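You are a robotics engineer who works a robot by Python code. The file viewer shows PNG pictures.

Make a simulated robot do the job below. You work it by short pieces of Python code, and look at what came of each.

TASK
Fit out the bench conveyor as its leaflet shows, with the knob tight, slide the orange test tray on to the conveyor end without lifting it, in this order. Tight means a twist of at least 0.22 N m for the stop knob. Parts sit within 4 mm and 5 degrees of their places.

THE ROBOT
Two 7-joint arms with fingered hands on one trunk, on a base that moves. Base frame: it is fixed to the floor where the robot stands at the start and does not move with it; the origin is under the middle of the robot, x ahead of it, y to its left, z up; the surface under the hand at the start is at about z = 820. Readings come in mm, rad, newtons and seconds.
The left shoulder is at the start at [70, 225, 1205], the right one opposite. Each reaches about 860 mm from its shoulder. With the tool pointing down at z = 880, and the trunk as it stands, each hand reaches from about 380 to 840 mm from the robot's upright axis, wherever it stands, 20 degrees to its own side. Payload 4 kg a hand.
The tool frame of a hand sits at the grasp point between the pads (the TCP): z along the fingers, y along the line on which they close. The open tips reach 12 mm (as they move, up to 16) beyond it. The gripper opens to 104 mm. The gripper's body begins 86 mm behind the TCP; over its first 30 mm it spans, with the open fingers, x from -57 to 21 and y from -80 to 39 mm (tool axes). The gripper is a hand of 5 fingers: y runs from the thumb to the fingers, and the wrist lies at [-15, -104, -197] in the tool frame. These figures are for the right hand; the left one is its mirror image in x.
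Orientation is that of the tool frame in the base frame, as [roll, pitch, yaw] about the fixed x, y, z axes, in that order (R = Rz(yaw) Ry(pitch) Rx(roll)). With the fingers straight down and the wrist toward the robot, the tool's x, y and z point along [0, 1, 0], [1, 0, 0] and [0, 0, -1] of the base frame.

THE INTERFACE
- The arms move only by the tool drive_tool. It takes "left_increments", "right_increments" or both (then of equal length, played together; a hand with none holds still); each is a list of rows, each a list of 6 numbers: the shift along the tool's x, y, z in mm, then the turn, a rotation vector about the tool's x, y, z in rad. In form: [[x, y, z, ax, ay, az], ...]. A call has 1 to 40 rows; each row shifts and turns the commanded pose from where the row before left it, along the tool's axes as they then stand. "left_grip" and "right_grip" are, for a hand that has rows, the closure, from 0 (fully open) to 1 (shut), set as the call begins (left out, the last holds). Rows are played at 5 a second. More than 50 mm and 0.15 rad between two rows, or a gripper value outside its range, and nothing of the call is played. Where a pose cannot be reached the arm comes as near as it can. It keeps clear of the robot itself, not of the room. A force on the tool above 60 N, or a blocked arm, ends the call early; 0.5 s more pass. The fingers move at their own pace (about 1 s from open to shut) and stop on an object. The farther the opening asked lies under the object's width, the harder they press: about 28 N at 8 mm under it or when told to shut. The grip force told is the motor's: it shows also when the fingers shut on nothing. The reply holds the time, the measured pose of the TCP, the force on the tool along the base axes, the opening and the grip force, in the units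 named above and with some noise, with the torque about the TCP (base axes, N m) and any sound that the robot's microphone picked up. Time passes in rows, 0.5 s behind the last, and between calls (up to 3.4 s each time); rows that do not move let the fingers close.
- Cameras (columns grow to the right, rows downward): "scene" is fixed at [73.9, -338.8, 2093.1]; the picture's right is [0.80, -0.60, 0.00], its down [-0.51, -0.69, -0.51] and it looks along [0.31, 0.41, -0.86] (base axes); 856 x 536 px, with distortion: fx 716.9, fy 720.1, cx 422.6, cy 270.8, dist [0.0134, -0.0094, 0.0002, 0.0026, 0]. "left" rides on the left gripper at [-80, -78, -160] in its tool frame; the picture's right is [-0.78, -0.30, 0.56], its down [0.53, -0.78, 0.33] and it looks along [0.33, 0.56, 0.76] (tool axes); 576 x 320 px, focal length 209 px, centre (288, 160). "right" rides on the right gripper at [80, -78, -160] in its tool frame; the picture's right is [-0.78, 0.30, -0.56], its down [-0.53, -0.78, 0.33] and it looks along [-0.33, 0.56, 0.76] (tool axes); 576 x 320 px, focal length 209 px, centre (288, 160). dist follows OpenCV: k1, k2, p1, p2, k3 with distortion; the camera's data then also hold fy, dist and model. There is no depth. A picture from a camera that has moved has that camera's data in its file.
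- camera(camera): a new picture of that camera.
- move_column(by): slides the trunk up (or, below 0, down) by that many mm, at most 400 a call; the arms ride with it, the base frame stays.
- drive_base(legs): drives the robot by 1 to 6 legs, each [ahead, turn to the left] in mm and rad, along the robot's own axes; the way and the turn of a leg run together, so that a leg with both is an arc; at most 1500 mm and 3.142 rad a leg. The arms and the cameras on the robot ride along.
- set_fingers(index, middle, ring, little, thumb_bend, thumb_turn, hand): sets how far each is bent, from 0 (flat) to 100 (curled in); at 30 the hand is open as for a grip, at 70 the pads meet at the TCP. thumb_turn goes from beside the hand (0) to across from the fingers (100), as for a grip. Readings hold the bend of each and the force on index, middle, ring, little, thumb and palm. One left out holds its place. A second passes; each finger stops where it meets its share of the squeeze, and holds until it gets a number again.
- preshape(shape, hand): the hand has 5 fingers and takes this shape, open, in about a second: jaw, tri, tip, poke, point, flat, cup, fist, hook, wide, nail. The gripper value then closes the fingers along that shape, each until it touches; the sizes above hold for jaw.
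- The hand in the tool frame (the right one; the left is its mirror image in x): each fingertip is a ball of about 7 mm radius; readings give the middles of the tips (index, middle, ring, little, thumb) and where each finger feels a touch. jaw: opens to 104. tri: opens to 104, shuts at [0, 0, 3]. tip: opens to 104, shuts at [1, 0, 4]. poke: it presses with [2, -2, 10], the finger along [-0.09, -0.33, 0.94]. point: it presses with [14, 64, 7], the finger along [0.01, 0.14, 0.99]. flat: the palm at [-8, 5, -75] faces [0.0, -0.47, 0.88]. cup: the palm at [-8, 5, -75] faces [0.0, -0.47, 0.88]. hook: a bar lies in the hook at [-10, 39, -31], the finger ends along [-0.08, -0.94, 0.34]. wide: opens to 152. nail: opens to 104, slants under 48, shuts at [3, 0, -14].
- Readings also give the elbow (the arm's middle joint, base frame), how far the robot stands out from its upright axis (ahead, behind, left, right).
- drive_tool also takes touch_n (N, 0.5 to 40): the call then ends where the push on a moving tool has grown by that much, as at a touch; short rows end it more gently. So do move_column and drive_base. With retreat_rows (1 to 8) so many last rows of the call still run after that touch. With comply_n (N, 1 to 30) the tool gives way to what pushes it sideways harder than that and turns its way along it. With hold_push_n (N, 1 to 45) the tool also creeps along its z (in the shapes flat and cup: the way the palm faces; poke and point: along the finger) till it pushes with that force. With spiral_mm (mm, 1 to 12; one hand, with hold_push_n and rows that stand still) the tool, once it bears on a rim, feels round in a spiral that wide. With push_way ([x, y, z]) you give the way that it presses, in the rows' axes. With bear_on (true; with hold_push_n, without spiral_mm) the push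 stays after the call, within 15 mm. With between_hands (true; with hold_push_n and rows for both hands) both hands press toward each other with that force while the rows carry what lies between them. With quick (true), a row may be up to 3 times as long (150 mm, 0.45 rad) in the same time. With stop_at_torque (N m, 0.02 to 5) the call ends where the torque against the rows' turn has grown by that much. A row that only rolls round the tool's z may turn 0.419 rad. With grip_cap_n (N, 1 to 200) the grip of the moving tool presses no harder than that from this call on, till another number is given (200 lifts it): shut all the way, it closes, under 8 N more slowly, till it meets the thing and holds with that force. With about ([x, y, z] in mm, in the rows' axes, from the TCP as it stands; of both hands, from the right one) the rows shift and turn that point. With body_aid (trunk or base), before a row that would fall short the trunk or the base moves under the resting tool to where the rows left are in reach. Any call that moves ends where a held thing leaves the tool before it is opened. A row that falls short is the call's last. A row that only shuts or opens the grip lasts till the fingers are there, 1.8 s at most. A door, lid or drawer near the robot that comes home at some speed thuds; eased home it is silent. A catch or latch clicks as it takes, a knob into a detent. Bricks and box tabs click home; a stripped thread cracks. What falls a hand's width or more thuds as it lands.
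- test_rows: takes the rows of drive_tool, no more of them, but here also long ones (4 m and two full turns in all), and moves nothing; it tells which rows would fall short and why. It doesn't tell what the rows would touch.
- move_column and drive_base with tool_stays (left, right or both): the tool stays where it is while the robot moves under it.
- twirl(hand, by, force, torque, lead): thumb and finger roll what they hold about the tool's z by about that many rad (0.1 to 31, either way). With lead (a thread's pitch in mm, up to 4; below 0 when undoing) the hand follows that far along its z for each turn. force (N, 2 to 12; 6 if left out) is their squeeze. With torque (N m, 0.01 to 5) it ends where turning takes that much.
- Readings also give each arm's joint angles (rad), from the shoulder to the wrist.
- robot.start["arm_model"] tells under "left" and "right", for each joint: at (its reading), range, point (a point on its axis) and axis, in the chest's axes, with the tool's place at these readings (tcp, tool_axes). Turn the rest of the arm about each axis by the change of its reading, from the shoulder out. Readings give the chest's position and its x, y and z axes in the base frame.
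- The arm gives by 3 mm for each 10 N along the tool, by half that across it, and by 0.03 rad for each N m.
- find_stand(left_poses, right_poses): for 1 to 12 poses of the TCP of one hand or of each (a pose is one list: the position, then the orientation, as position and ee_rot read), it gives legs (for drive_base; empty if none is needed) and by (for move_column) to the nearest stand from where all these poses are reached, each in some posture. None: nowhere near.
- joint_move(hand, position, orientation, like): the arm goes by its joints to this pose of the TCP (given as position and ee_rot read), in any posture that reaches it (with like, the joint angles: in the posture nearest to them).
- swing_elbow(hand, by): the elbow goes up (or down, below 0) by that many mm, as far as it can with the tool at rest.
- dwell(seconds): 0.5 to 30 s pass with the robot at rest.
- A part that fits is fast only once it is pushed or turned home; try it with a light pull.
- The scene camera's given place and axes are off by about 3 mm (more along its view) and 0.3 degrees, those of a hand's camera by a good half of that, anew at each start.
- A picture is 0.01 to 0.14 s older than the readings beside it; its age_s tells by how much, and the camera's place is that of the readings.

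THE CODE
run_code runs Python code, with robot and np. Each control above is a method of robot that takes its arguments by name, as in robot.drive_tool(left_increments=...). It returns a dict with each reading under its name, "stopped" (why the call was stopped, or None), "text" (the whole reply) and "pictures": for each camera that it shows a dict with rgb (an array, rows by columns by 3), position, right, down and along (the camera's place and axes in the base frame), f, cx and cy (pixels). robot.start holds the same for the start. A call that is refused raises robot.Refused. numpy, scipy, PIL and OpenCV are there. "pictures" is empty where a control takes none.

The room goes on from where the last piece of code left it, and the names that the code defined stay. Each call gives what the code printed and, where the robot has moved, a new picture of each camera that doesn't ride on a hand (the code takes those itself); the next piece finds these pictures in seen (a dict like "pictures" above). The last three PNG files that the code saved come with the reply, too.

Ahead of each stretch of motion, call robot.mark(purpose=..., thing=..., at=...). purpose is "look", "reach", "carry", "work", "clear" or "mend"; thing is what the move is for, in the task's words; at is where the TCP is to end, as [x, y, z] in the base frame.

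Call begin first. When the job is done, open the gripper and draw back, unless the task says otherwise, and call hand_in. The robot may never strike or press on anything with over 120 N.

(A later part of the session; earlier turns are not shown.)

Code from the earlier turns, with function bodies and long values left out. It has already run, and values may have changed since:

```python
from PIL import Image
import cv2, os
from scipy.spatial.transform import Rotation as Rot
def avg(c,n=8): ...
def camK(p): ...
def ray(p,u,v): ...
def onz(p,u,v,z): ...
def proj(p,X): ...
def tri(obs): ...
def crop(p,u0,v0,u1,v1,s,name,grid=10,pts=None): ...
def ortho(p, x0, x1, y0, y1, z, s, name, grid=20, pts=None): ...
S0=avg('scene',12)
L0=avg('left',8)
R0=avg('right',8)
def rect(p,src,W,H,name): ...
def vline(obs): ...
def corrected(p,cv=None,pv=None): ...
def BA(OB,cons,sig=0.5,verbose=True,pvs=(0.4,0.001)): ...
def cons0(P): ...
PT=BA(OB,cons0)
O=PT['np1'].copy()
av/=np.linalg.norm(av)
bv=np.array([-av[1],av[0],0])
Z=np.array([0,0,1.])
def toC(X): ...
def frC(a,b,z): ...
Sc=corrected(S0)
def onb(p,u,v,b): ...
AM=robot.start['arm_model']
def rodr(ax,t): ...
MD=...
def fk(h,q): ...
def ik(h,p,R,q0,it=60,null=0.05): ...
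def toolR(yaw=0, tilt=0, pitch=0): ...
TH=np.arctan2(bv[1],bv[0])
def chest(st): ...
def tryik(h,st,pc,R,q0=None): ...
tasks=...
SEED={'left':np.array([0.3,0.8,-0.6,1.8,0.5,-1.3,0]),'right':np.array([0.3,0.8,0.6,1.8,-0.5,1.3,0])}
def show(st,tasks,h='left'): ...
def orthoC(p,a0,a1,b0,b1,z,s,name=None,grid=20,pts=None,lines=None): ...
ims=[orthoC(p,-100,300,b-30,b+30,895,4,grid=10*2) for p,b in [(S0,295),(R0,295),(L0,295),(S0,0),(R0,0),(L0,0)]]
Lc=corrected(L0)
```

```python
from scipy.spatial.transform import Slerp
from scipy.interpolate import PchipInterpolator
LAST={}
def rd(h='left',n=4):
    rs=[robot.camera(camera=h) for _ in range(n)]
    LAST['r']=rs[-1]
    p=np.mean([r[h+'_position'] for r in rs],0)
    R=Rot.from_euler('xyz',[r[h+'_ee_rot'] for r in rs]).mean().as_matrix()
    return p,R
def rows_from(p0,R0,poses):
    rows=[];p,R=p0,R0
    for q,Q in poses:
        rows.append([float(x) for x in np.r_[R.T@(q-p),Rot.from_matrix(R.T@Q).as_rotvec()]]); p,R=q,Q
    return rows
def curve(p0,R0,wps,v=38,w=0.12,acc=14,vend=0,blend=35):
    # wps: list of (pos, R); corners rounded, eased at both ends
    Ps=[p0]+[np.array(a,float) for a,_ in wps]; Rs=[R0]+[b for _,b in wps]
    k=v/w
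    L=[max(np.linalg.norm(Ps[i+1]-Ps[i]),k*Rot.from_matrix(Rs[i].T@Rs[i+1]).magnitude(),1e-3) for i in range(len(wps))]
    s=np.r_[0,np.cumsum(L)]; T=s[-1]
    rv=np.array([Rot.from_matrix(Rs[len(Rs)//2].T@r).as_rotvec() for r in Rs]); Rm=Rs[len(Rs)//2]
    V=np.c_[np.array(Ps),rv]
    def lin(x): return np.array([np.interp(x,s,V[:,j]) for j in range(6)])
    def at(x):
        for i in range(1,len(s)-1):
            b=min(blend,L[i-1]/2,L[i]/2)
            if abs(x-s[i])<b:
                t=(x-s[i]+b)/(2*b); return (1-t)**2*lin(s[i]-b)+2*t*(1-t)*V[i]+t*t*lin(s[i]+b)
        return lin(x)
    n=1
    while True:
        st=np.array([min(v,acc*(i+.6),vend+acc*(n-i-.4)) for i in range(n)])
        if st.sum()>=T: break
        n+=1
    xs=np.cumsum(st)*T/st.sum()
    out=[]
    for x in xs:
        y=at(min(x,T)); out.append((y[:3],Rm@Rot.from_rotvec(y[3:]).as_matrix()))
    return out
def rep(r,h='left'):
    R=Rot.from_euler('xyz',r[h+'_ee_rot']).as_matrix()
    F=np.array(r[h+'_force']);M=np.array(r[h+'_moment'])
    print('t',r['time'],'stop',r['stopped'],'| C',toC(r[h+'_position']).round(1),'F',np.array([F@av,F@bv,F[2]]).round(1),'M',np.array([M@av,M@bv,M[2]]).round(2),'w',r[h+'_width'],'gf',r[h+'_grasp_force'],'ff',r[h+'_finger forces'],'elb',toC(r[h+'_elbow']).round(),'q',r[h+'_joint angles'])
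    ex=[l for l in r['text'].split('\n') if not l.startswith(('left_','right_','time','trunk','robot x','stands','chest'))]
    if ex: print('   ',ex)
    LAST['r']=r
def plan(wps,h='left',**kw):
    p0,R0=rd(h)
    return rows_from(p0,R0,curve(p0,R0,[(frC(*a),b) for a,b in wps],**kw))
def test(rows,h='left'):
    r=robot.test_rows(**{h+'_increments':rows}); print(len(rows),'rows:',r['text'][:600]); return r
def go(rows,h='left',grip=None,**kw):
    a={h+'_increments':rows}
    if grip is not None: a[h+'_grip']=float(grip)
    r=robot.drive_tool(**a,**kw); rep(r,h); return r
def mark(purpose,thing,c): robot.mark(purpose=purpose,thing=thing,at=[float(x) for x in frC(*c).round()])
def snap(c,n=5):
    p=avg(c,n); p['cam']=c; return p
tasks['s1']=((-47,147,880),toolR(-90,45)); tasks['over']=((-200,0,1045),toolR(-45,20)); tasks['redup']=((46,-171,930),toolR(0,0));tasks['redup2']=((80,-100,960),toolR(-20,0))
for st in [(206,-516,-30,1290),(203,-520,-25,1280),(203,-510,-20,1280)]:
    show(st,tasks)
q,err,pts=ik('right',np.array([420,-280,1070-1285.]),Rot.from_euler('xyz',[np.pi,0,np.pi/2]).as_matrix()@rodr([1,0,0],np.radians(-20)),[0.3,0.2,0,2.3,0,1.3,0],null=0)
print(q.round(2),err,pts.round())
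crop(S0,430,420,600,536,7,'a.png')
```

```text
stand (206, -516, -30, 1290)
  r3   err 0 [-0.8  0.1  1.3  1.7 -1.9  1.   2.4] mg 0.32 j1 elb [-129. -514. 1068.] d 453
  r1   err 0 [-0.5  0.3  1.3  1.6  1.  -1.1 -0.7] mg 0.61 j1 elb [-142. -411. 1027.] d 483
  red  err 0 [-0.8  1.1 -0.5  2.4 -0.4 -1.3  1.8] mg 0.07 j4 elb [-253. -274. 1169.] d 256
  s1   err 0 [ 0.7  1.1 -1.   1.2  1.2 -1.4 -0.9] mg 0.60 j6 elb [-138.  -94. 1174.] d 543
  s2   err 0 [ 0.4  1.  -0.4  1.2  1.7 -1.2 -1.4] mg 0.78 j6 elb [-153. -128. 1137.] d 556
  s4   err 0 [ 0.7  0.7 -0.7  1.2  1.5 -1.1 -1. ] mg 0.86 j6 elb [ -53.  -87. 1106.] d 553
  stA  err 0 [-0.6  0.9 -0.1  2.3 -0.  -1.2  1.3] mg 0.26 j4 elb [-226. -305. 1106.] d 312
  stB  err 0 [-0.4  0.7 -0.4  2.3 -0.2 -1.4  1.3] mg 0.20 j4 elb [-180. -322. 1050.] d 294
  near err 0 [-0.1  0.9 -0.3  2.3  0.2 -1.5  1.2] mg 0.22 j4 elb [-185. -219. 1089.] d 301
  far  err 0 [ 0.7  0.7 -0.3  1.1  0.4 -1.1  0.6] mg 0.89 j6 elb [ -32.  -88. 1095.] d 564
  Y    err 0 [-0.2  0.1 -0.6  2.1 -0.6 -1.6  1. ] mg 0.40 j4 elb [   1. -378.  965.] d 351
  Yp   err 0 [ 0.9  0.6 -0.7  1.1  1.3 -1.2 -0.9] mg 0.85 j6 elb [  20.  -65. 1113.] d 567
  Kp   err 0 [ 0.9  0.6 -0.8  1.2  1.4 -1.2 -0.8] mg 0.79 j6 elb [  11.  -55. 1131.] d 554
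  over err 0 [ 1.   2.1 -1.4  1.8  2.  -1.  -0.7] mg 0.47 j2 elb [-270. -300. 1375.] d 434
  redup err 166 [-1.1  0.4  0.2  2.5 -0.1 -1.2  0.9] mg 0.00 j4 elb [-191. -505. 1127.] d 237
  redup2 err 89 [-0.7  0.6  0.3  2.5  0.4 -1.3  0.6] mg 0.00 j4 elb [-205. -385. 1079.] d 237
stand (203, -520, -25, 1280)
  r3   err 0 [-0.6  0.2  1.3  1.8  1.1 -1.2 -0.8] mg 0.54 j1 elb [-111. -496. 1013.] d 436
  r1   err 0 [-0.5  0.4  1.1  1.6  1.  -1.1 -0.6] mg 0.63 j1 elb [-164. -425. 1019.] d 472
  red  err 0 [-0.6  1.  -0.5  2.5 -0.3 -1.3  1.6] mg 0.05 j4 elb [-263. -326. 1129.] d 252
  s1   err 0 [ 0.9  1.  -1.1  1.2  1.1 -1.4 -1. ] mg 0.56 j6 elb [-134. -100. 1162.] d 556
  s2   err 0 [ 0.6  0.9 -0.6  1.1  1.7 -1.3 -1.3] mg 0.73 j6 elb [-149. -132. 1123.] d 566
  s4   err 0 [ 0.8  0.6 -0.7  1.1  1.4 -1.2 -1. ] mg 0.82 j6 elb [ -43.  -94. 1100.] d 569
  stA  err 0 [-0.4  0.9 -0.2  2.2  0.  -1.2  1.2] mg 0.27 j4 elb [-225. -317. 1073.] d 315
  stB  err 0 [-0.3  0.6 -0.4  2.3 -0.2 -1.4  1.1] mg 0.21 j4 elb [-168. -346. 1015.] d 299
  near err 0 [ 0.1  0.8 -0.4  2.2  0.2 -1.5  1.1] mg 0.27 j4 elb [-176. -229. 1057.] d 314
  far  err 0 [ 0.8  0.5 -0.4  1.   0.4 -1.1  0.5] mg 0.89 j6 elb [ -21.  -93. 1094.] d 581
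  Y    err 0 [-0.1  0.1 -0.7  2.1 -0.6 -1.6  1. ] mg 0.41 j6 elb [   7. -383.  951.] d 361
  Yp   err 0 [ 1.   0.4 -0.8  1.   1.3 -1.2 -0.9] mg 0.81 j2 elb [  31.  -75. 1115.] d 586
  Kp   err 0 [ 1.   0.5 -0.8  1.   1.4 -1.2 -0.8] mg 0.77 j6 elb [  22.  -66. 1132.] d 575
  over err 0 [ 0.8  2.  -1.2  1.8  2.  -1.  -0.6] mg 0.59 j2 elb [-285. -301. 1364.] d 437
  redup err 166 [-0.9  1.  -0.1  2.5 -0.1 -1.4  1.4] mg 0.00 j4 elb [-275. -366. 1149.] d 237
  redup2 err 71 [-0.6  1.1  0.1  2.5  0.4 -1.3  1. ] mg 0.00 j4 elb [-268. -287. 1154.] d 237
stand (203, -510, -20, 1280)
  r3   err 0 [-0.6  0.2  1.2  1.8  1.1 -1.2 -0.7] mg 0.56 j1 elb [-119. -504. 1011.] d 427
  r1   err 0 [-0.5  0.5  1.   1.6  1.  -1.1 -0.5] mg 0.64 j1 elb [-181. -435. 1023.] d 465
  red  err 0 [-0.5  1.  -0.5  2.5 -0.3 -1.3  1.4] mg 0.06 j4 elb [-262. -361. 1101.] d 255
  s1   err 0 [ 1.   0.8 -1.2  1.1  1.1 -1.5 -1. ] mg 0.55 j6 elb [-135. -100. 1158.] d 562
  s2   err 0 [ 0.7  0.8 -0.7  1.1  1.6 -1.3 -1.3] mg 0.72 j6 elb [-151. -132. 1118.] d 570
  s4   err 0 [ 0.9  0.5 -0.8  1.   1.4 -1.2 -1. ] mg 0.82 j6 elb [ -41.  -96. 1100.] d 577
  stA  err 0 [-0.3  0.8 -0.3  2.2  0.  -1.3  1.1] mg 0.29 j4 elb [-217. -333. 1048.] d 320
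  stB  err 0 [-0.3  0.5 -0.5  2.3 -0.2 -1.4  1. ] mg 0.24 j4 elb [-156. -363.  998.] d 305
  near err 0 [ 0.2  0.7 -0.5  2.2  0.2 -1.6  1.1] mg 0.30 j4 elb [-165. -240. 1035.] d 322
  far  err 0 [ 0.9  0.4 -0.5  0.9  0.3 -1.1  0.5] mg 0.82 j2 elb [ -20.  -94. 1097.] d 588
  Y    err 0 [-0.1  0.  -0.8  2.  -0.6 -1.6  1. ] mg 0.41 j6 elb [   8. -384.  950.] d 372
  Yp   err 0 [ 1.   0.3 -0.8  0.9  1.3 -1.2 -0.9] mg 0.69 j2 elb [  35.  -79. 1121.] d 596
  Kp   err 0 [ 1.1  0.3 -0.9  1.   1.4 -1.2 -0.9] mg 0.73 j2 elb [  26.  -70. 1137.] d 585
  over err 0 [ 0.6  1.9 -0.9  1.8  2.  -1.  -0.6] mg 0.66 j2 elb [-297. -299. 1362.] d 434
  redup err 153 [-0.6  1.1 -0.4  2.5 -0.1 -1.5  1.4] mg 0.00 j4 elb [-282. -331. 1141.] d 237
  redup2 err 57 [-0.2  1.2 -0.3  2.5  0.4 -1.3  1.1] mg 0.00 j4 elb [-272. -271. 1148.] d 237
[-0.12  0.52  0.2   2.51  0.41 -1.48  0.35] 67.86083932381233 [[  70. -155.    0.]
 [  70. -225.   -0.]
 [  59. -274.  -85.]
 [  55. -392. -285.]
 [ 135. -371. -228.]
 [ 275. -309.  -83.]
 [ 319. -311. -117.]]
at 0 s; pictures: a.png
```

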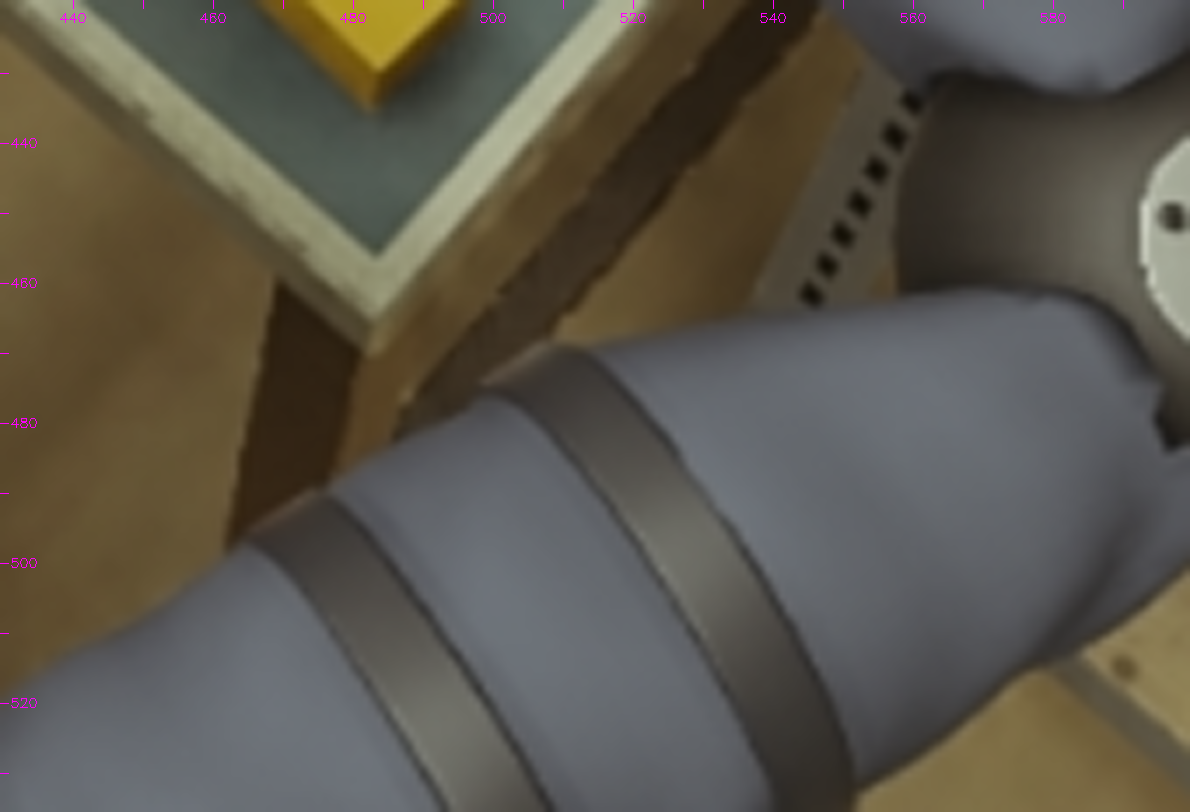

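```python
qr=np.array(robot.start['right_joint angles'])
Rd=Rot.from_euler('xyz',[np.pi,0,np.pi/2]).as_matrix()
for q in [[0.5,0.45,-0.35,2.2,-2.5,1.4,-2.4],[0.45,0.4,-0.2,2.2,-2.6,1.2,-2.4],[0.3,0.35,-0.3,2.3,-2.6,1.1,-2.2],[0.4,0.3,-0.1,2.25,-2.6,1.3,-2.2]]:
    p,R,pts,_=fk('right',np.array(q)); print(q,p.round(),'elb',pts[3].round(),'wr',pts[5].round(),'z',R[:,2].round(2),'y',R[:,1].round(2))
q1=np.array([0.45,0.4,-0.2,2.2,-2.6,1.2,-2.4])
for t in np.linspace(0,1,6):
    p,R,pts,_=fk('right',qr+(q1-qr)*t); c=np.array([0,0,1280]); print(toC(p+c).round(),toC(pts[3]+c).round(),toC(pts[5]+c).round())
tk={'red':((46,-171,850),toolR(0)),'up':((46,-171,900),toolR(0)),'u2':((70,-100,950),toolR(-20)),'u3':((90,0,970),toolR(-50)),'pre':((20,-150,930),toolR(0)),'mid':((-60,-110,1020),toolR(0))}
show((192,-554,-11.4,1280),tk)
```

```text
[0.5, 0.45, -0.35, 2.2, -2.5, 1.4, -2.4] [ 523.  -90. -177.] elb [ 230. -363. -254.] wr [ 394. -209.  -39.] z [ 0.16  0.48 -0.86] y [0.96 0.11 0.24]
[0.45, 0.4, -0.2, 2.2, -2.6, 1.2, -2.4] [ 566. -121. -119.] elb [ 220. -350. -267.] wr [ 394. -237.  -35.] z [ 0.42  0.57 -0.71] y [ 0.89 -0.09  0.45]
[0.3, 0.35, -0.3, 2.3, -2.6, 1.1, -2.2] [ 508.  -48. -144.] elb [ 180. -333. -292.] wr [ 358. -199.  -75.] z [ 0.28  0.76 -0.58] y [ 0.94 -0.09  0.33]
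[0.4, 0.3, -0.1, 2.25, -2.6, 1.3, -2.2] [ 552. -123. -112.] elb [ 211. -321. -283.] wr [ 380. -244.  -34.] z [ 0.38  0.7  -0.6 ] y [ 0.92 -0.27  0.28]
[ 241.  -48. 1171.] [ 529. -216. 1290.] [ 235. -153. 1368.]
[ 219.  -51. 1170.] [ 544. -227. 1220.] [ 275. -155. 1359.]
[ 227.  -43. 1178.] [ 556. -253. 1154.] [ 328. -156. 1342.]
[ 267.  -29. 1182.] [ 566. -293. 1096.] [ 387. -163. 1314.]
[ 336.  -18. 1176.] [ 573. -346. 1048.] [ 447. -182. 1280.]
[ 423.  -23. 1161.] [ 579. -407. 1013.] [ 503. -215. 1245.]
stand (192, -554, -11.4, 1280)
  red  err 0 [-0.3  0.7 -0.5  2.3 -0.1 -1.3  1. ] mg 0.18 j4 elb [-224. -451. 1025.] d 289
  up   err 0 [-0.2  0.7 -0.5  2.5 -0.  -1.5  1. ] mg 0.05 j4 elb [-231. -428. 1031.] d 251
  u2   err 0 [ 0.2  0.9 -0.6  2.4  0.5 -1.4  0.8] mg 0.16 j4 elb [-252. -327. 1081.] d 284
  u3   err 0 [ 0.6  0.9 -0.6  1.9  1.  -1.2  0. ] mg 0.60 j4 elb [-224. -260. 1099.] d 402
  pre  err 0 [-0.1  0.9 -0.5  2.5  0.2 -1.5  1.1] mg 0.02 j4 elb [-269. -392. 1075.] d 242
  mid  err 0 [-0.4  1.3  0.2  2.5  0.7 -1.3  1.1] mg 0.02 j4 elb [-330. -391. 1194.] d 243
at 0 s; pictures: none, as the robot has not moved
```

```python
for q1 in [[0.3,0.3,0.2,2.3,-2.6,1.5,-2.4],[0.25,0.35,0.15,2.3,-2.6,1.6,-2.5]]:
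    q1=np.array(q1)
    p,R,pts,_=fk('right',q1); print(q1,p.round(),'elb',pts[3].round(),'wr',pts[5].round(),'z',R[:,2].round(2),'y',R[:,1].round(2))
    for t in np.linspace(0,1,6):
        p,R,pts,_=fk('right',qr+(q1-qr)*t); c=np.array([0,0,1280]); print(toC(p+c).round(),toC(pts[3]+c).round(),toC(pts[5]+c).round())
T=15
tk={'red':((46,-171,850),toolR(0,T)),'up':((46,-171,900),toolR(0,T)),'u2':((70,-100,950),toolR(-20,T)),'u3':((90,0,970),toolR(-50,T)),'pre':((30,-150,940),toolR(0,T)),'mid':((-100,-110,1040),toolR(0,T))}
show((192,-554,-11.4,1280),tk)
print(toC(robot.start['left_position']))
```

```text
[ 0.3  0.3  0.2  2.3 -2.6  1.5 -2.4] [ 532. -241. -144.] elb [ 181. -326. -294.] wr [ 352. -316.  -35.] z [ 0.43  0.53 -0.73] y [ 0.89 -0.39  0.24]
[ 241.  -48. 1171.] [ 529. -216. 1290.] [ 235. -153. 1368.]
[ 218.  -59. 1185.] [ 538. -226. 1212.] [ 280. -162. 1373.]
[ 243.  -53. 1202.] [ 544. -256. 1138.] [ 350. -166. 1363.]
[ 312.  -40. 1202.] [ 548. -303. 1072.] [ 430. -179. 1332.]
[ 415.  -43. 1178.] [ 549. -366. 1020.] [ 508. -214. 1288.]
[ 534.  -80. 1136.] [ 548. -441.  986.] [ 572. -272. 1245.]
[ 0.25  0.35  0.15  2.3  -2.6   1.6  -2.5 ] [ 508. -241. -193.] elb [ 165. -341. -294.] wr [ 352. -310.  -48.] z [ 0.28  0.43 -0.86] y [ 0.95 -0.28  0.16]
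[ 241.  -48. 1171.] [ 529. -216. 1290.] [ 235. -153. 1368.]
[ 227.  -60. 1174.] [ 541. -228. 1209.] [ 282. -160. 1367.]
[ 255.  -57. 1178.] [ 550. -261. 1132.] [ 351. -163. 1350.]
[ 323.  -51. 1165.] [ 555. -313. 1067.] [ 429. -177. 1316.]
[ 419.  -61. 1131.] [ 559. -381. 1016.] [ 504. -213. 1272.]
[ 529. -104. 1087.] [ 560. -459.  986.] [ 566. -270. 1232.]
stand (192, -554, -11.4, 1280)
  red  err 0 [ 0.   0.8 -0.6  2.3  0.3 -1.5  1.1] mg 0.25 j4 elb [-240. -371. 1049.] d 309
  up   err 0 [ 0.2  1.  -0.8  2.4  0.5 -1.6  1.2] mg 0.14 j4 elb [-258. -329. 1087.] d 278
  u2   err 0 [ 0.7  1.  -0.9  2.2  0.8 -1.5  0.9] mg 0.31 j4 elb [-246. -260. 1129.] d 324
  u3   err 0 [ 0.9  0.8 -1.   1.8  1.1 -1.4  0.1] mg 0.65 j6 elb [-203. -207. 1143.] d 434
  pre  err 0 [ 0.4  1.1 -0.8  2.4  0.7 -1.6  1.3] mg 0.12 j4 elb [-277. -303. 1134.] d 272
  mid  err 0 [-0.4  1.4  0.4  2.3  1.2 -1.4  0.9] mg 0.22 j4 elb [-334. -378. 1224.] d 300
[-134.88228677 -112.31940583 1168.5       ]
at 0 s; pictures: none, as the robot has not moved
```

```python
q1=np.array([0.2,0.3,0.55,2.3,-2.6,1.65,-2.5])
c=np.array([0,0,1280])
pth=[toC(fk('right',qr+(q1-qr)*t)[0]+c) for t in np.linspace(0,1,11)]
print(np.round(pth))
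assert max(x[1] for x in pth)<-20
p,R,pts,_=fk('right',q1)
robot.mark(purpose='clear',thing='bench conveyor',at=[float(x) for x in (p+c).round()])
r=robot.move_column(by=75); rep(r,'right'); print(r['chest position'])
c=np.array(r['chest position'])
r=robot.joint_move(hand='right',position=[float(x) for x in p+c],orientation=[float(x) for x in Rot.from_matrix(R).as_euler('xyz')],like=[float(x) for x in q1]); rep(r,'right')
print(r['stands out'],r['chest position'])
```

```text
[[ 241.  -48. 1171.]
 [ 226.  -56. 1183.]
 [ 227.  -57. 1198.]
 [ 244.  -52. 1212.]
 [ 277.  -45. 1219.]
 [ 323.  -38. 1217.]
 [ 380.  -37. 1206.]
 [ 446.  -44. 1186.]
 [ 515.  -64. 1158.]
 [ 585. -100. 1129.]
 [ 652. -151. 1101.]]
t 1.5 stop None | C [ 240.6  -47.8 1169. ] F [ 0.5  0.3 -0.3] M [ 0.01  0.01 -0.01] w 103.4 gf 0.0 ff [0.1, 0.0, 0.0, 0.1, 0.0, 0.1] elb [ 528. -218. 1291.] q [1.588, 0.173, -1.316, 1.787, -2.162, 1.801, -1.679]
[0.5, 0.1, 1278.3]
t 5.7 stop None | C [ 651.8 -150.5 1099.5] F [ 0.5 -0.4  0.2] M [-0.   -0.01  0.01] w 103.4 gf 0.1 ff [0.1, 0.1, 0.1, 0.0, 0.0, 0.1] elb [ 715. -618. 1146.] q [-0.354, 1.117, 0.429, 2.299, -2.41, 1.038, -1.721]
[548.0, 270.0, 621.0, 603.0] [-0.0, -0.1, 1281.0]
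at 6 s; pictures: scene
```

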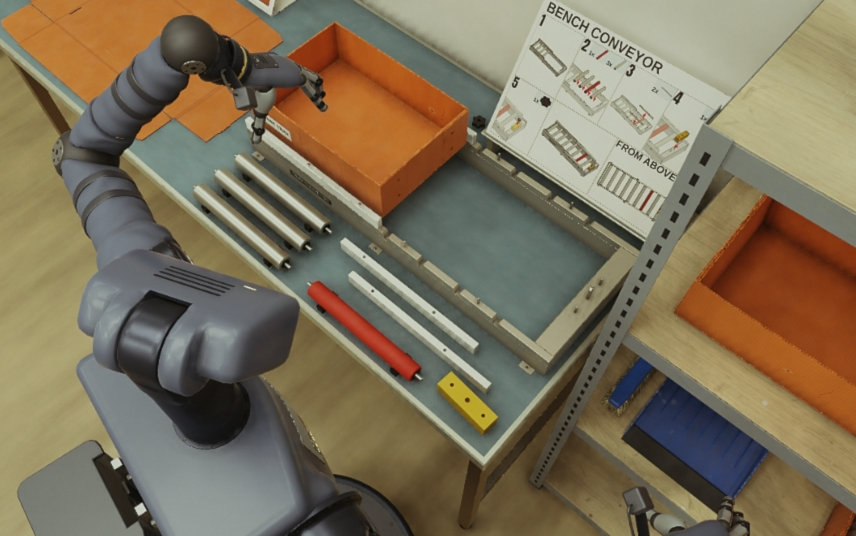

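```python
S1=snap('scene',10); L1=snap('left',5)
def cz(R): # tool z in conveyor axes
    return np.array([R[:,2]@av,R[:,2]@bv,R[2,2]])
Rg=toolR(0,15)
red=np.array([46.3,-171,846.])
G=red-4*cz(Rg)
rows=plan([((0,-115,1050),toolR(-3,15)),(G-100*cz(Rg),Rg),(G-55*cz(Rg),Rg)])
test(rows)
crop(S1,370,215,650,400,5,'a.png')
```

```text
Traceback (most recent call last):
  File "code16", line 8, in <module>
    rows=plan([((0,-115,1050),toolR(-3,15)),(G-100*cz(Rg),Rg),(G-55*cz(Rg),Rg)])
  File "code12", line 49, in plan
    p0,R0=rd(h)
          ~~^^^
  File "code12", line 8, in rd
    p=np.mean([r[h+'_position'] for r in rs],0)
               ~^^^^^^^^^^^^^^^
KeyError: 'left_position'
at 6 s; pictures: none, as the robot has not moved
```

```python
r0=robot.camera(camera='left'); print(r0.keys(), r0['text'])
print(np.std([robot.camera(camera='left')['pictures']['left']['position'] for _ in range(6)],0),np.std([robot.camera(camera='left')['pictures']['left']['right'] for _ in range(6)],0))
print(r['left_position'],r['left_ee_rot'], r0['pictures']['left']['position'])
for p,h,rr in [(L0,'left',robot.start),(R0,'right',robot.start),(L1,'left',r)]:
    R=Rot.from_euler('xyz',rr[h+'_ee_rot']).as_matrix()
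    print(R.T@(p['position']-rr[h+'_position']),R.T@p['right'],R.T@p['down'],R.T@p['along'])
```

```text
dict_keys(['stopped', 'text', 'taken', 'pictures']) taken
[5.68434189e-14 5.68434189e-14 2.27373675e-13] [0.00000000e+00 1.11022302e-16 1.11022302e-16]
[369.7, 408.9, 1243.4] [-3.141, -0.001, 1.569] [ 292.6  328.6 1403.4]
[ -80.27878808  -76.7498972  -159.03490015] [-0.77708951 -0.29607635  0.55559876] [ 0.53367194 -0.77786388  0.3319949 ] [0.33383324 0.55445173 0.76230575]
[  81.17598136  -77.43857608 -160.09577441] [-0.77540343  0.29565388 -0.55784726] [-0.53507283 -0.77678099  0.33210266] [-0.33517466  0.55614395  0.76058043]
[ -80.27832697  -77.05048932 -160.03472221] [-0.77748621 -0.29407545  0.55589717] [ 0.53277049 -0.77756108  0.33399382] [0.33393695 0.55585084 0.76110502]
at 6 s; pictures: none, as the robot has not moved
```

```python
LAST['r']=r
MOUNT={'left':[],'right':[]}
def pose_of(rr,h): return np.array(rr[h+'_position'],float),Rot.from_euler('xyz',rr[h+'_ee_rot']).as_matrix()
def addmount(p,rr,h):
    t,R=pose_of(rr,h); K,d,Rc,c=camK(p); MOUNT[h].append((R.T@(c-t),R.T@Rc.T))
addmount(L0,robot.start,'left');addmount(R0,robot.start,'right');addmount(L1,r,'left')
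def mount(h):
    return np.mean([m[0] for m in MOUNT[h]],0),Rot.from_matrix([m[1] for m in MOUNT[h]]).mean().as_matrix()
def campose(p):
    mt,mR=mount(p['cam']); K,d,Rc,c=camK(p); R=Rc.T@mR.T; return c-R@mt,R
def rd(h='left'):
    p=robot.camera(camera=h)['pictures'][h]; p['cam']=h
    t1,R1=pose_of(LAST['r'],h); t2,R2=campose(p)
    if np.linalg.norm(t1-t2)>2.5: print('note: reading/camera differ',(t1-t2).round(1)); return t2,R2
    return (t1+t2)/2,Rot.from_matrix([R1,R2]).mean().as_matrix()
def go(rows,h='left',grip=None,free=True,**kw):
    a={h+'_increments':rows}
    if grip is not None: a[h+'_grip']=float(grip)
    r=robot.drive_tool(**a,**kw); rep(r,h)
    if free and r['stopped'] is None:
        p=robot.camera(camera=h)['pictures'][h]; addmount(p,r,h)
    return r
rows=plan([((0,-115,1050),toolR(-3,15)),(G-100*cz(Rg),Rg),(G-55*cz(Rg),Rg)])
test(rows)
crop(S1,370,215,650,400,5,'a.png')
```

```text
13 rows: every row is in reach
left fingertips at the last pose, as now bent (base frame): [[417.0, 226.0, 885.0], [414.0, 243.0, 884.0], [412.0, 260.0, 888.0], [411.0, 275.0, 907.0], [305.0, 210.0, 917.0]]
at 6 s; pictures: scene, a.png
```

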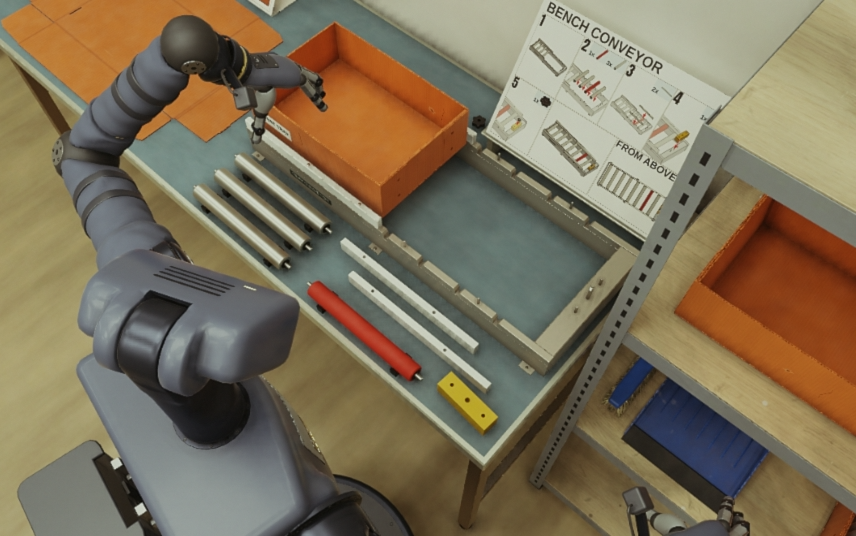

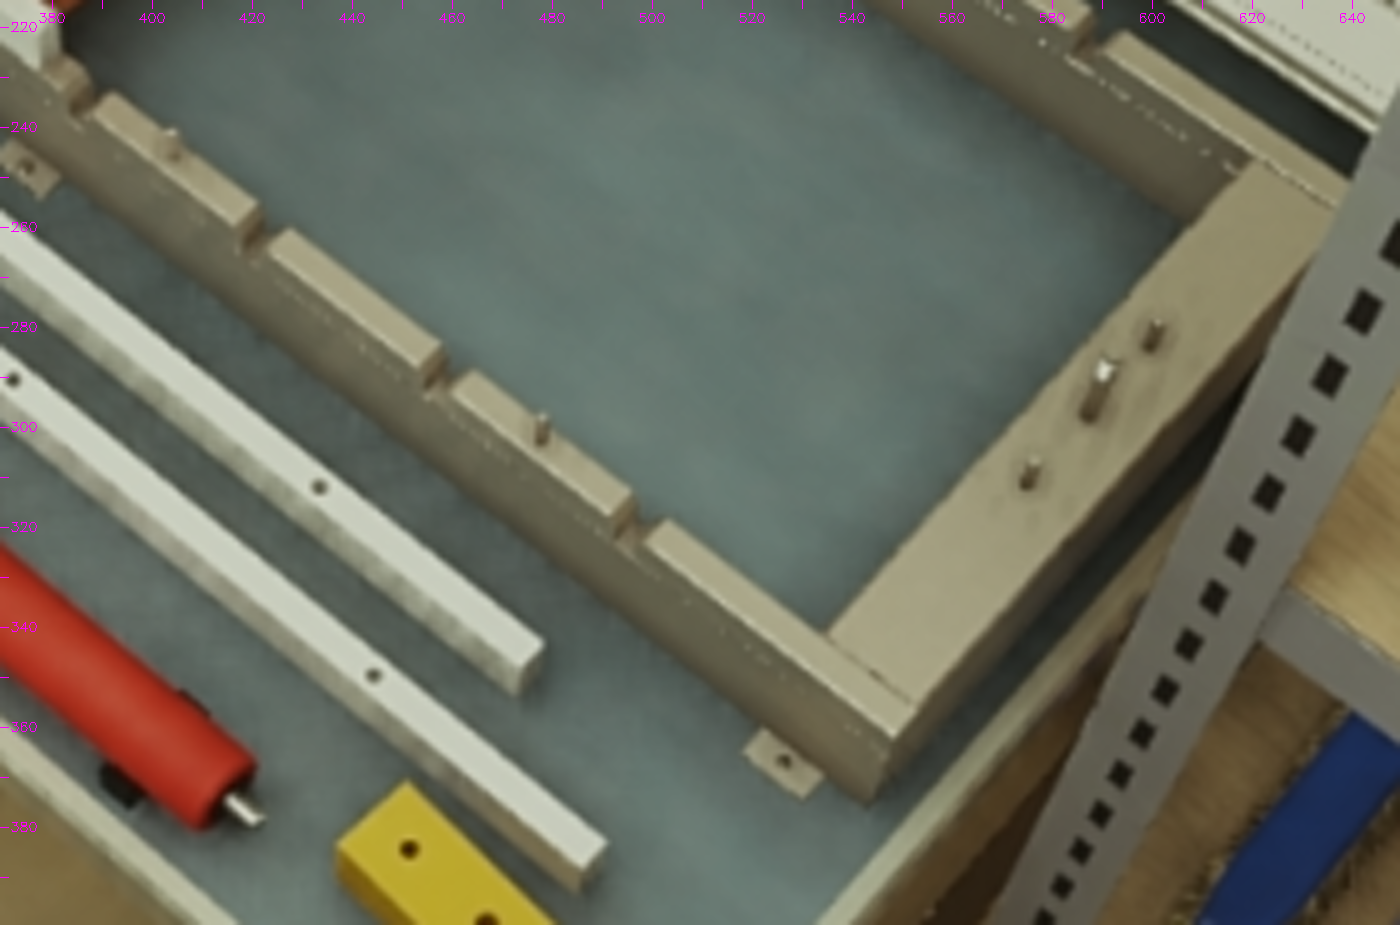

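```python
mark('reach','red roller',G)
r=go(rows,grip=0.44)
print(r['left_fingertips'], r['chest position'])
L2=snap('left'); S2=snap('scene')
pts=[frC(-106.6,-170.9,845.2),frC(199.1,-171.1,845.2),frC(4.5,-99.2,849.2),frC(193.5,-99.5,849.2),frC(125.6,-54.3,849.2),frC(-63.5,-53.8,849.2),PT['Y1'],PT['Y2'],PT['np1'],PT['np2']]
t,R=rd()
tips=[t+R@np.array(x) for x in r['left_fingertips']]
crop(L2,0,0,576,320,3,'a.png',grid=20,pts=proj(corrected(L2),pts+tips))
```

```text
t 8.7 stop None | C [  46.6 -154.4  904.4] F [-0.1  0.5  0. ] M [0.02 0.03 0.  ] w 58.8 gf 0.0 ff [0.1, 0.1, 0.0, 0.0, 0.0, 0.1] elb [-145. -150. 1369.] q [-1.162, 2.522, 0.354, 2.337, 0.574, -0.873, 2.304]
    ["left joints allow a turn about the tool's z of: [1.745, 0.0]"]
[[-5.7, 36.4, 4.3], [10.4, 36.2, 3.8], [26.7, 36.5, 0.4], [42.0, 35.0, -10.2], [0.1, -37.4, 3.4]] [-0.2, -0.2, 1279.6]
at 9 s; pictures: scene, a.png
```

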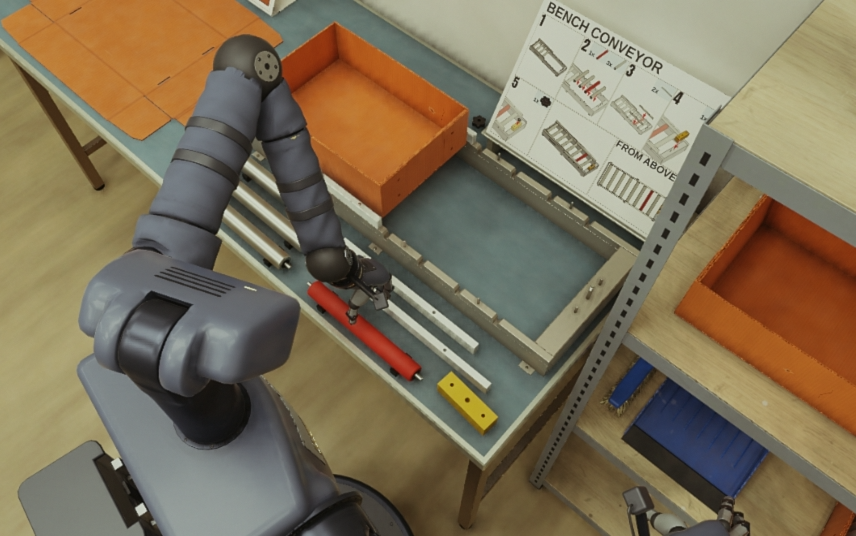

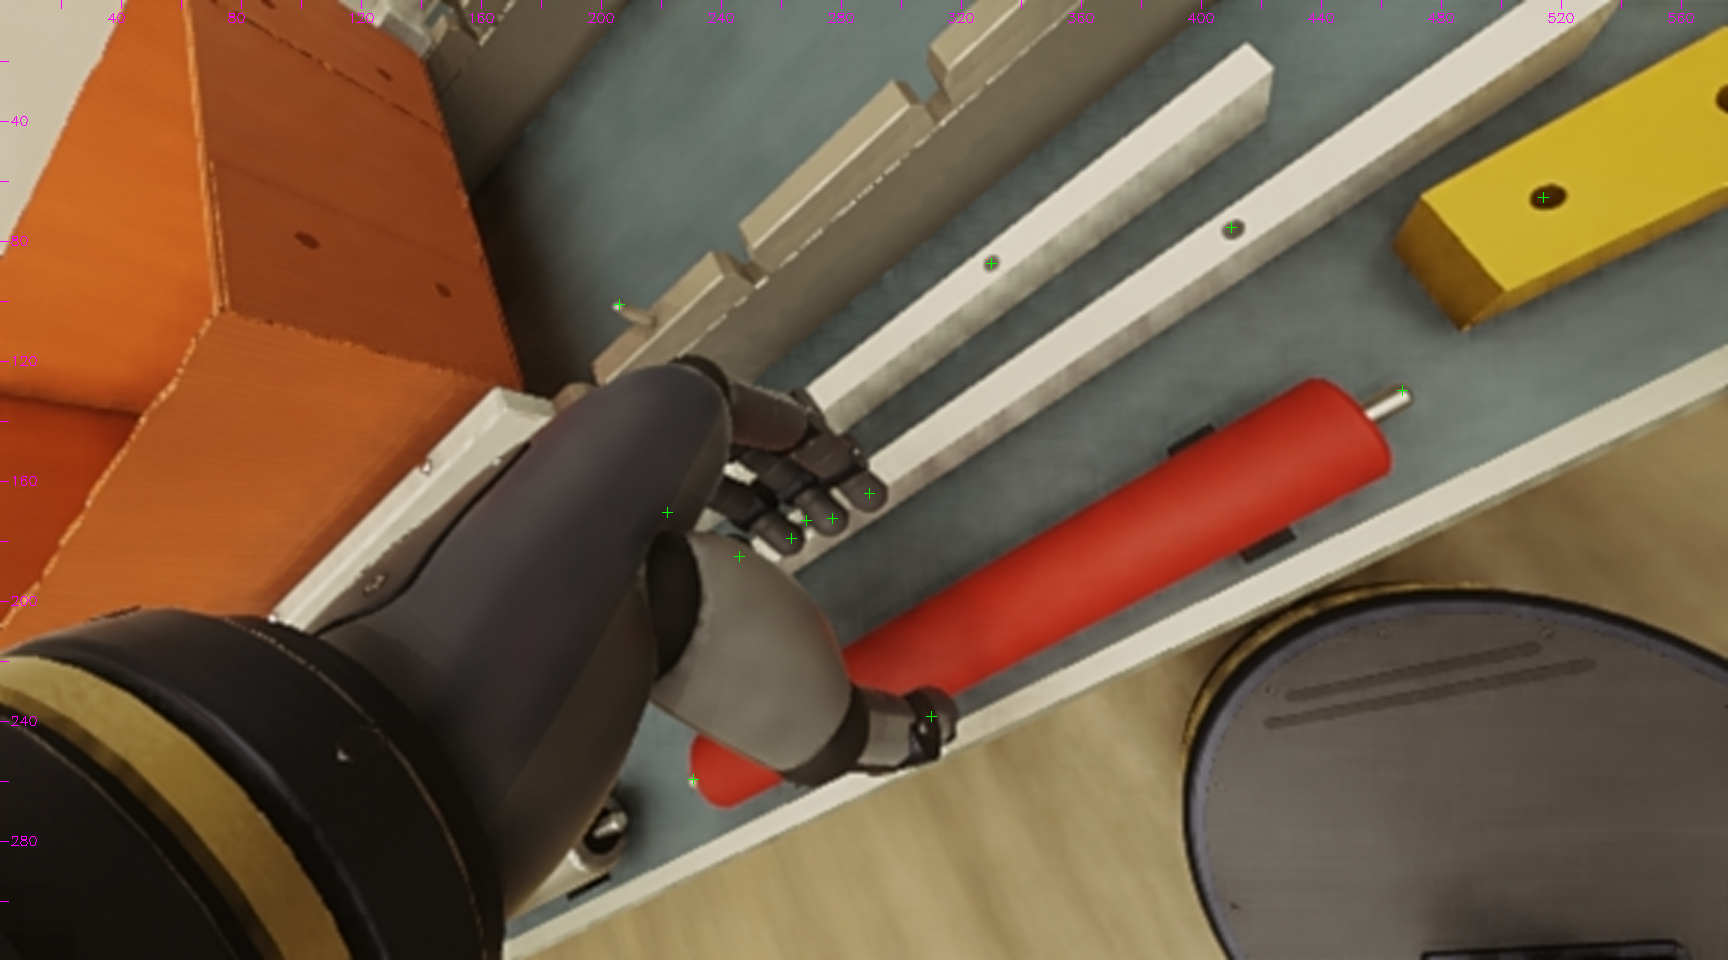

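```python
G=np.array([46.6,-171.7,845.5])-3.5*cz(Rg)
rows=plan([(G,Rg)],v=22,acc=9)
test(rows)
t0,R0_=rd()
ps=curve(t0,R0_,[(frC(*G),Rg)],v=22,acc=9)+curve(frC(*G),Rg,[(frC(46,-165,895),Rg),(frC(60,-70,958),toolR(-20,15))])
test(rows_from(t0,R0_,ps))
ps2=ps+curve(frC(60,-70,958),toolR(-20,15),[(frC(100,60,960),toolR(-70,15))])
test(rows_from(t0,R0_,ps2))
def cone(st,pc,R):
    c,Rc=chest(st); m=MD['left']
    W=Rc.T@(frC(*pc)+R@np.array([15,-104,-197])-c)-m['pt'][1]; d=np.linalg.norm(W)
    q=np.array([0,np.pi/2,0,0,0,0,0.])
    best=None
    for j4 in np.arange(0.1,2.52,.005):
        q[3]=j4; pts=fk('left',q)[2]; w=pts[5]-pts[1]
        e=abs(np.linalg.norm(w)-d)
        if best is None or e<best[0]: best=(e,np.degrees(np.arccos(w[1]/np.linalg.norm(w))),j4)
    return round(d),round(best[1],1),round(np.degrees(np.arccos(W[1]/d)),1)
for st in [(192,-554,-11.4,1280),(203,-520,-25,1280),(203,-525,-30,1280)]:
    for pc,R in [((60,-70,958),toolR(-20,15)),((60,-40,958),toolR(-45,0)),((70,0,958),toolR(-65,0)),((40,-60,958),toolR(-10,15)),((60,60,958),toolR(-80,-10))]:
        print(st,pc,cone(st,pc,R))
```

```text
5 rows: left hand would fall short: row 2, 3, 4, 5 (row 2: joint 1, 2 at its end (1 is at the shoulder); short by 15.0 mm and 0.0 rad; another posture of the arm reaches the last pose; with body_aid the robot looks for a place from which the rows are in reach)
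left fingertips at the last pose, as now bent (base frame): [[380.0, 219.0, 834.0], [376.0, 235.0, 834.0], [375.0, 251.0, 838.0], [373.0, 266.0, 848.0], [310.0, 210.0, 854.0]]
12 rows: left hand would fall short: row 2, 3, 4, 5 (row 2: joint 1, 2 at its end (1 is at the shoulder); short by 15.0 mm and 0.0 rad; another posture of the arm reaches the last pose; with body_aid the robot looks for a place from which the rows are in reach)
left fingertips at the last pose, as now bent (base frame): [[480.0, 214.0, 943.0], [482.0, 230.0, 943.0], [486.0, 246.0, 947.0], [489.0, 261.0, 957.0], [411.0, 230.0, 963.0]]
22 rows: left hand would fall short: row 2, 3, 4, 5, 21, 22 (row 2: joint 1, 2 at its end (1 is at the shoulder); short by 15.0 mm and 0.0 rad; another posture of the arm reaches the last pose; with body_aid the robot looks for a place from which the rows are in reach)
left fingertips at the last pose, as now bent (base frame): [[595.0, 179.0, 944.0], [609.0, 188.0, 944.0], [624.0, 195.0, 948.0], [637.0, 202.0, 958.0], [563.0, 242.0, 964.0]]
(192, -554, -11.4, 1280) (60, -70, 958) (349, np.float64(57.9), np.float64(86.3))
(192, -554, -11.4, 1280) (60, -40, 958) (361, np.float64(56.7), np.float64(77.8))
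(192, -554, -11.4, 1280) (70, 0, 958) (430, np.float64(49.5), np.float64(77.0))
(192, -554, -11.4, 1280) (40, -60, 958) (352, np.float64(57.5), np.float64(84.2))
(192, -554, -11.4, 1280) (60, 60, 958) (517, np.float64(38.4), np.float64(72.1))
(203, -520, -25, 1280) (60, -70, 958) (271, np.float64(64.7), np.float64(67.1))
(203, -520, -25, 1280) (60, -40, 958) (292, np.float64(62.9), np.float64(57.4))
(203, -520, -25, 1280) (70, 0, 958) (359, np.float64(56.8), np.float64(57.3))
(203, -520, -25, 1280) (40, -60, 958) (277, np.float64(64.2), np.float64(64.5))
(203, -520, -25, 1280) (60, 60, 958) (451, np.float64(47.1), np.float64(53.1))
(203, -525, -30, 1280) (60, -70, 958) (263, np.float64(65.4), np.float64(59.7))
(203, -525, -30, 1280) (60, -40, 958) (287, np.float64(63.4), np.float64(50.4))
(203, -525, -30, 1280) (70, 0, 958) (353, np.float64(57.3), np.float64(50.4))
(203, -525, -30, 1280) (40, -60, 958) (269, np.float64(64.9), np.float64(57.1))
(203, -525, -30, 1280) (60, 60, 958) (445, np.float64(47.6), np.float64(46.6))
at 9 s; pictures: scene
```

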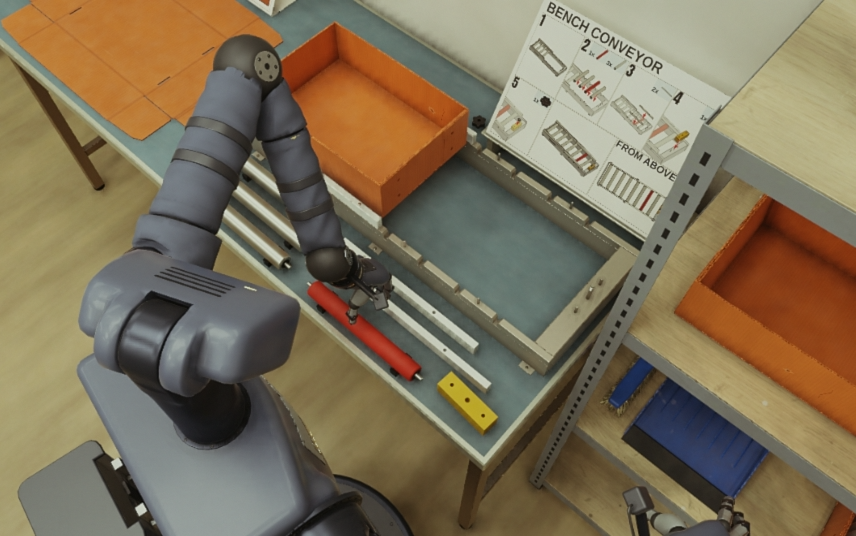

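```python
qn=np.array(LAST['r']['left_joint angles'])
for st in [(192,-554,-11.4,1280),(192,-554,-16,1280),(192,-554,-20,1280),(192,-554,-25,1280),(192,-554,-30,1280),(192,-554,-35,1280)]:
    for pc,R in [((46.6,-154.4,904.4),Rg),(G,Rg),((46.6,-171,850),toolR(0,20)),((46.6,-171,850),toolR(0,5))]:
        c,Rc=chest(st)
        q,err,pts=ik('left',Rc.T@(frC(*pc)-c),Rc.T@R,qn,null=0.02)
        print(st[2],np.round(pc),'err %.0f'%err,q.round(2),cone(st,pc,R))
```

```text
-11.4 [  47. -154.  904.] err 23 [-1.15  2.48  0.4   2.34  0.6  -0.9   2.24] (289, np.float64(63.2), np.float64(89.7))
-11.4 [  47. -171.  849.] err 145 [-1.15  2.57  0.31  2.29  0.38 -0.91  2.53] (311, np.float64(61.3), np.float64(90.3))
-11.4 [  47. -171.  850.] err 121 [-1.15  2.57  0.32  2.24  0.52 -0.78  2.41] (322, np.float64(60.4), np.float64(89.6))
-11.4 [  47. -171.  850.] err 207 [-1.15  2.57  0.29  2.37  0.19 -1.2   2.68] (294, np.float64(62.8), np.float64(91.7))
-16 [  47. -154.  904.] err 11 [-1.15  2.35  0.34  2.39  0.55 -0.95  2.24] (274, np.float64(64.4), np.float64(84.6))
-16 [  47. -171.  849.] err 127 [-1.15  2.57  0.22  2.32  0.31 -0.93  2.63] (298, np.float64(62.4), np.float64(85.9))
-16 [  47. -171.  850.] err 103 [-1.15  2.56  0.24  2.28  0.43 -0.8   2.5 ] (309, np.float64(61.5), np.float64(85.1))
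-16 [  47. -171.  850.] err 198 [-1.15  2.57  0.21  2.41  0.14 -1.24  2.78] (283, np.float64(63.7), np.float64(87.7))
-20 [  47. -154.  904.] err 0 [-1.15  2.21  0.3   2.43  0.51 -0.99  2.21] (263, np.float64(65.4), np.float64(80.0))
-20 [  47. -171.  849.] err 125 [-1.15  2.5   0.17  2.36  0.26 -0.97  2.66] (288, np.float64(63.2), np.float64(82.0))
-20 [  47. -171.  850.] err 97 [-1.15  2.46  0.19  2.32  0.38 -0.84  2.52] (298, np.float64(62.4), np.float64(81.0))
-20 [  47. -171.  850.] err 198 [-1.15  2.57  0.14  2.44  0.1  -1.28  2.85] (274, np.float64(64.4), np.float64(84.3))
-25 [  47. -154.  904.] err 0 [-1.07  2.07  0.18  2.47  0.45 -1.03  2.2 ] (249, np.float64(66.4), np.float64(74.0))
-25 [  47. -171.  849.] err 122 [-1.15  2.36  0.11  2.4   0.19 -1.01  2.65] (277, np.float64(64.2), np.float64(77.2))
-25 [  47. -171.  850.] err 87 [-1.15  2.31  0.13  2.36  0.32 -0.88  2.51] (286, np.float64(63.5), np.float64(75.9))
-25 [  47. -171.  850.] err 210 [-1.15  2.47  0.09  2.48  0.03 -1.34  2.86] (264, np.float64(65.3), np.float64(80.0))
-30 [  47. -154.  904.] err 0 [-0.9   1.78  0.01  2.51  0.42 -1.1   2.02] (238, np.float64(67.3), np.float64(68.0))
-30 [  47. -171.  849.] err 113 [-1.15  2.18  0.06  2.43  0.14 -1.05  2.59] (268, np.float64(65.0), np.float64(72.4))
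-30 [  47. -171.  850.] err 67 [-1.15  2.12  0.08  2.39  0.27 -0.92  2.44] (276, np.float64(64.3), np.float64(70.9))
-30 [  47. -171.  850.] err 219 [-1.15  2.29  0.05  2.51 -0.04 -1.38  2.81] (257, np.float64(65.8), np.float64(75.9))
-35 [  47. -154.  904.] err 23 [-0.38  1.77 -0.6   2.51  0.33 -1.06  2.09] (229, np.float64(67.4), np.float64(62.0))
-35 [  47. -171.  849.] err 82 [-1.15  1.91  0.02  2.44  0.1  -1.08  2.43] (260, np.float64(65.5), np.float64(67.9))
-35 [  47. -171.  850.] err 6 [-1.15  1.79  0.03  2.41  0.28 -0.99  2.19] (268, np.float64(64.9), np.float64(66.0))
-35 [  47. -171.  850.] err 220 [-1.15  2.05  0.02  2.51 -0.13 -1.39  2.69] (251, np.float64(66.3), np.float64(72.2))
at 9 s; pictures: none, as the robot has not moved
```

```python
Rg=toolR(0,21)
G=np.array([46.6,-171.7,845.5])-3.5*cz(Rg)
pre=G-60*cz(Rg); print(pre)
for hd in [-25,-27,-29,-31,-33]:
    st=(192,-554,hd,1280); print(hd,cone(st,pre,Rg),cone(st,G,Rg))
rows=plan([(pre,Rg)],v=15,w=.06,acc=9); r_=test(rows)
show((192,-554,-30,1280),{**tasks,'red':(G,Rg),'redup':(pre,Rg),'s3':((142,147,880),toolR(-90,21))})
```

```text
[  46.6        -148.9436352   904.78235708]
-25 (269, np.float64(64.9), np.float64(72.6)) (290, np.float64(63.1), np.float64(75.7))
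-27 (264, np.float64(65.3), np.float64(70.1)) (285, np.float64(63.5), np.float64(73.7))
-29 (259, np.float64(65.6), np.float64(67.6)) (281, np.float64(63.8), np.float64(71.6))
-31 (255, np.float64(66.0), np.float64(65.0)) (278, np.float64(64.2), np.float64(69.6))
-33 (251, np.float64(66.3), np.float64(62.5)) (274, np.float64(64.4), np.float64(67.7))
4 rows: every row is in reach
left fingertips at the last pose, as now bent (base frame): [[400.0, 223.0, 887.0], [396.0, 239.0, 887.0], [395.0, 256.0, 890.0], [394.0, 271.0, 900.0], [332.0, 215.0, 914.0]]
stand (192, -554, -30, 1280)
  r3   err 0 [-0.8  0.2  1.2  1.7 -1.9  1.   2.5] mg 0.32 j1 elb [-159. -536. 1060.] d 443
  r1   err 0 [-0.5  0.4  1.2  1.6  1.  -1.1 -0.6] mg 0.63 j1 elb [-167. -427. 1020.] d 483
  red  err 0 [-0.5  1.2 -0.3  2.4  0.5 -1.3  1.5] mg 0.14 j4 elb [-256. -266. 1166.] d 279
  s1   err 0 [ 0.9  1.  -1.   1.   1.1 -1.4 -1. ] mg 0.57 j6 elb [-115. -110. 1162.] d 575
  s2   err 0 [ 0.6  1.  -0.5  1.   1.7 -1.3 -1.4] mg 0.71 j6 elb [-130. -136. 1129.] d 585
  s4   err 0 [ 0.8  0.6 -0.7  1.   1.5 -1.2 -1.1] mg 0.81 j6 elb [ -26. -104. 1109.] d 587
  stA  err 0 [-0.4  0.9 -0.1  2.2  0.1 -1.2  1.2] mg 0.32 j4 elb [-224. -316. 1082.] d 328
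  stB  err 0 [-0.3  0.7 -0.3  2.3 -0.1 -1.4  1.2] mg 0.25 j4 elb [-173. -337. 1025.] d 309
  near err 0 [ 0.   0.9 -0.3  2.2  0.3 -1.5  1.2] mg 0.33 j4 elb [-179. -229. 1076.] d 330
  far  err 0 [ 0.9  0.6 -0.4  0.9  0.4 -1.1  0.5] mg 0.82 j4 elb [  -5. -101. 1109.] d 599
  Y    err 0 [-0.1  0.1 -0.6  2.1 -0.5 -1.6  1. ] mg 0.40 j6 elb [   6. -381.  951.] d 365
  Yp   err 0 [ 1.   0.4 -0.7  0.8  1.4 -1.2 -1. ] mg 0.79 j4 elb [  50.  -90. 1125.] d 602
  Kp   err 0 [ 1.   0.5 -0.8  0.9  1.4 -1.2 -0.9] mg 0.76 j6 elb [  39.  -81. 1141.] d 591
  over err 0 [ 0.9  2.  -1.2  1.7  2.  -1.  -0.6] mg 0.57 j2 elb [-279. -303. 1361.] d 455
  redup err 0 [-0.6  1.2  0.1  2.4  0.7 -1.4  1.4] mg 0.07 j4 elb [-261. -263. 1184.] d 257
  redup2 err 29 [-0.6  0.9  0.2  2.5  0.4 -1.3  0.8] mg 0.00 j4 elb [-248. -325. 1114.] d 237
  s3   err 0 [ 0.9  0.8 -0.9  1.   1.3 -1.3 -1. ] mg 0.68 j6 elb [ -54.  -96. 1137.] d 578
at 9 s; pictures: scene
```

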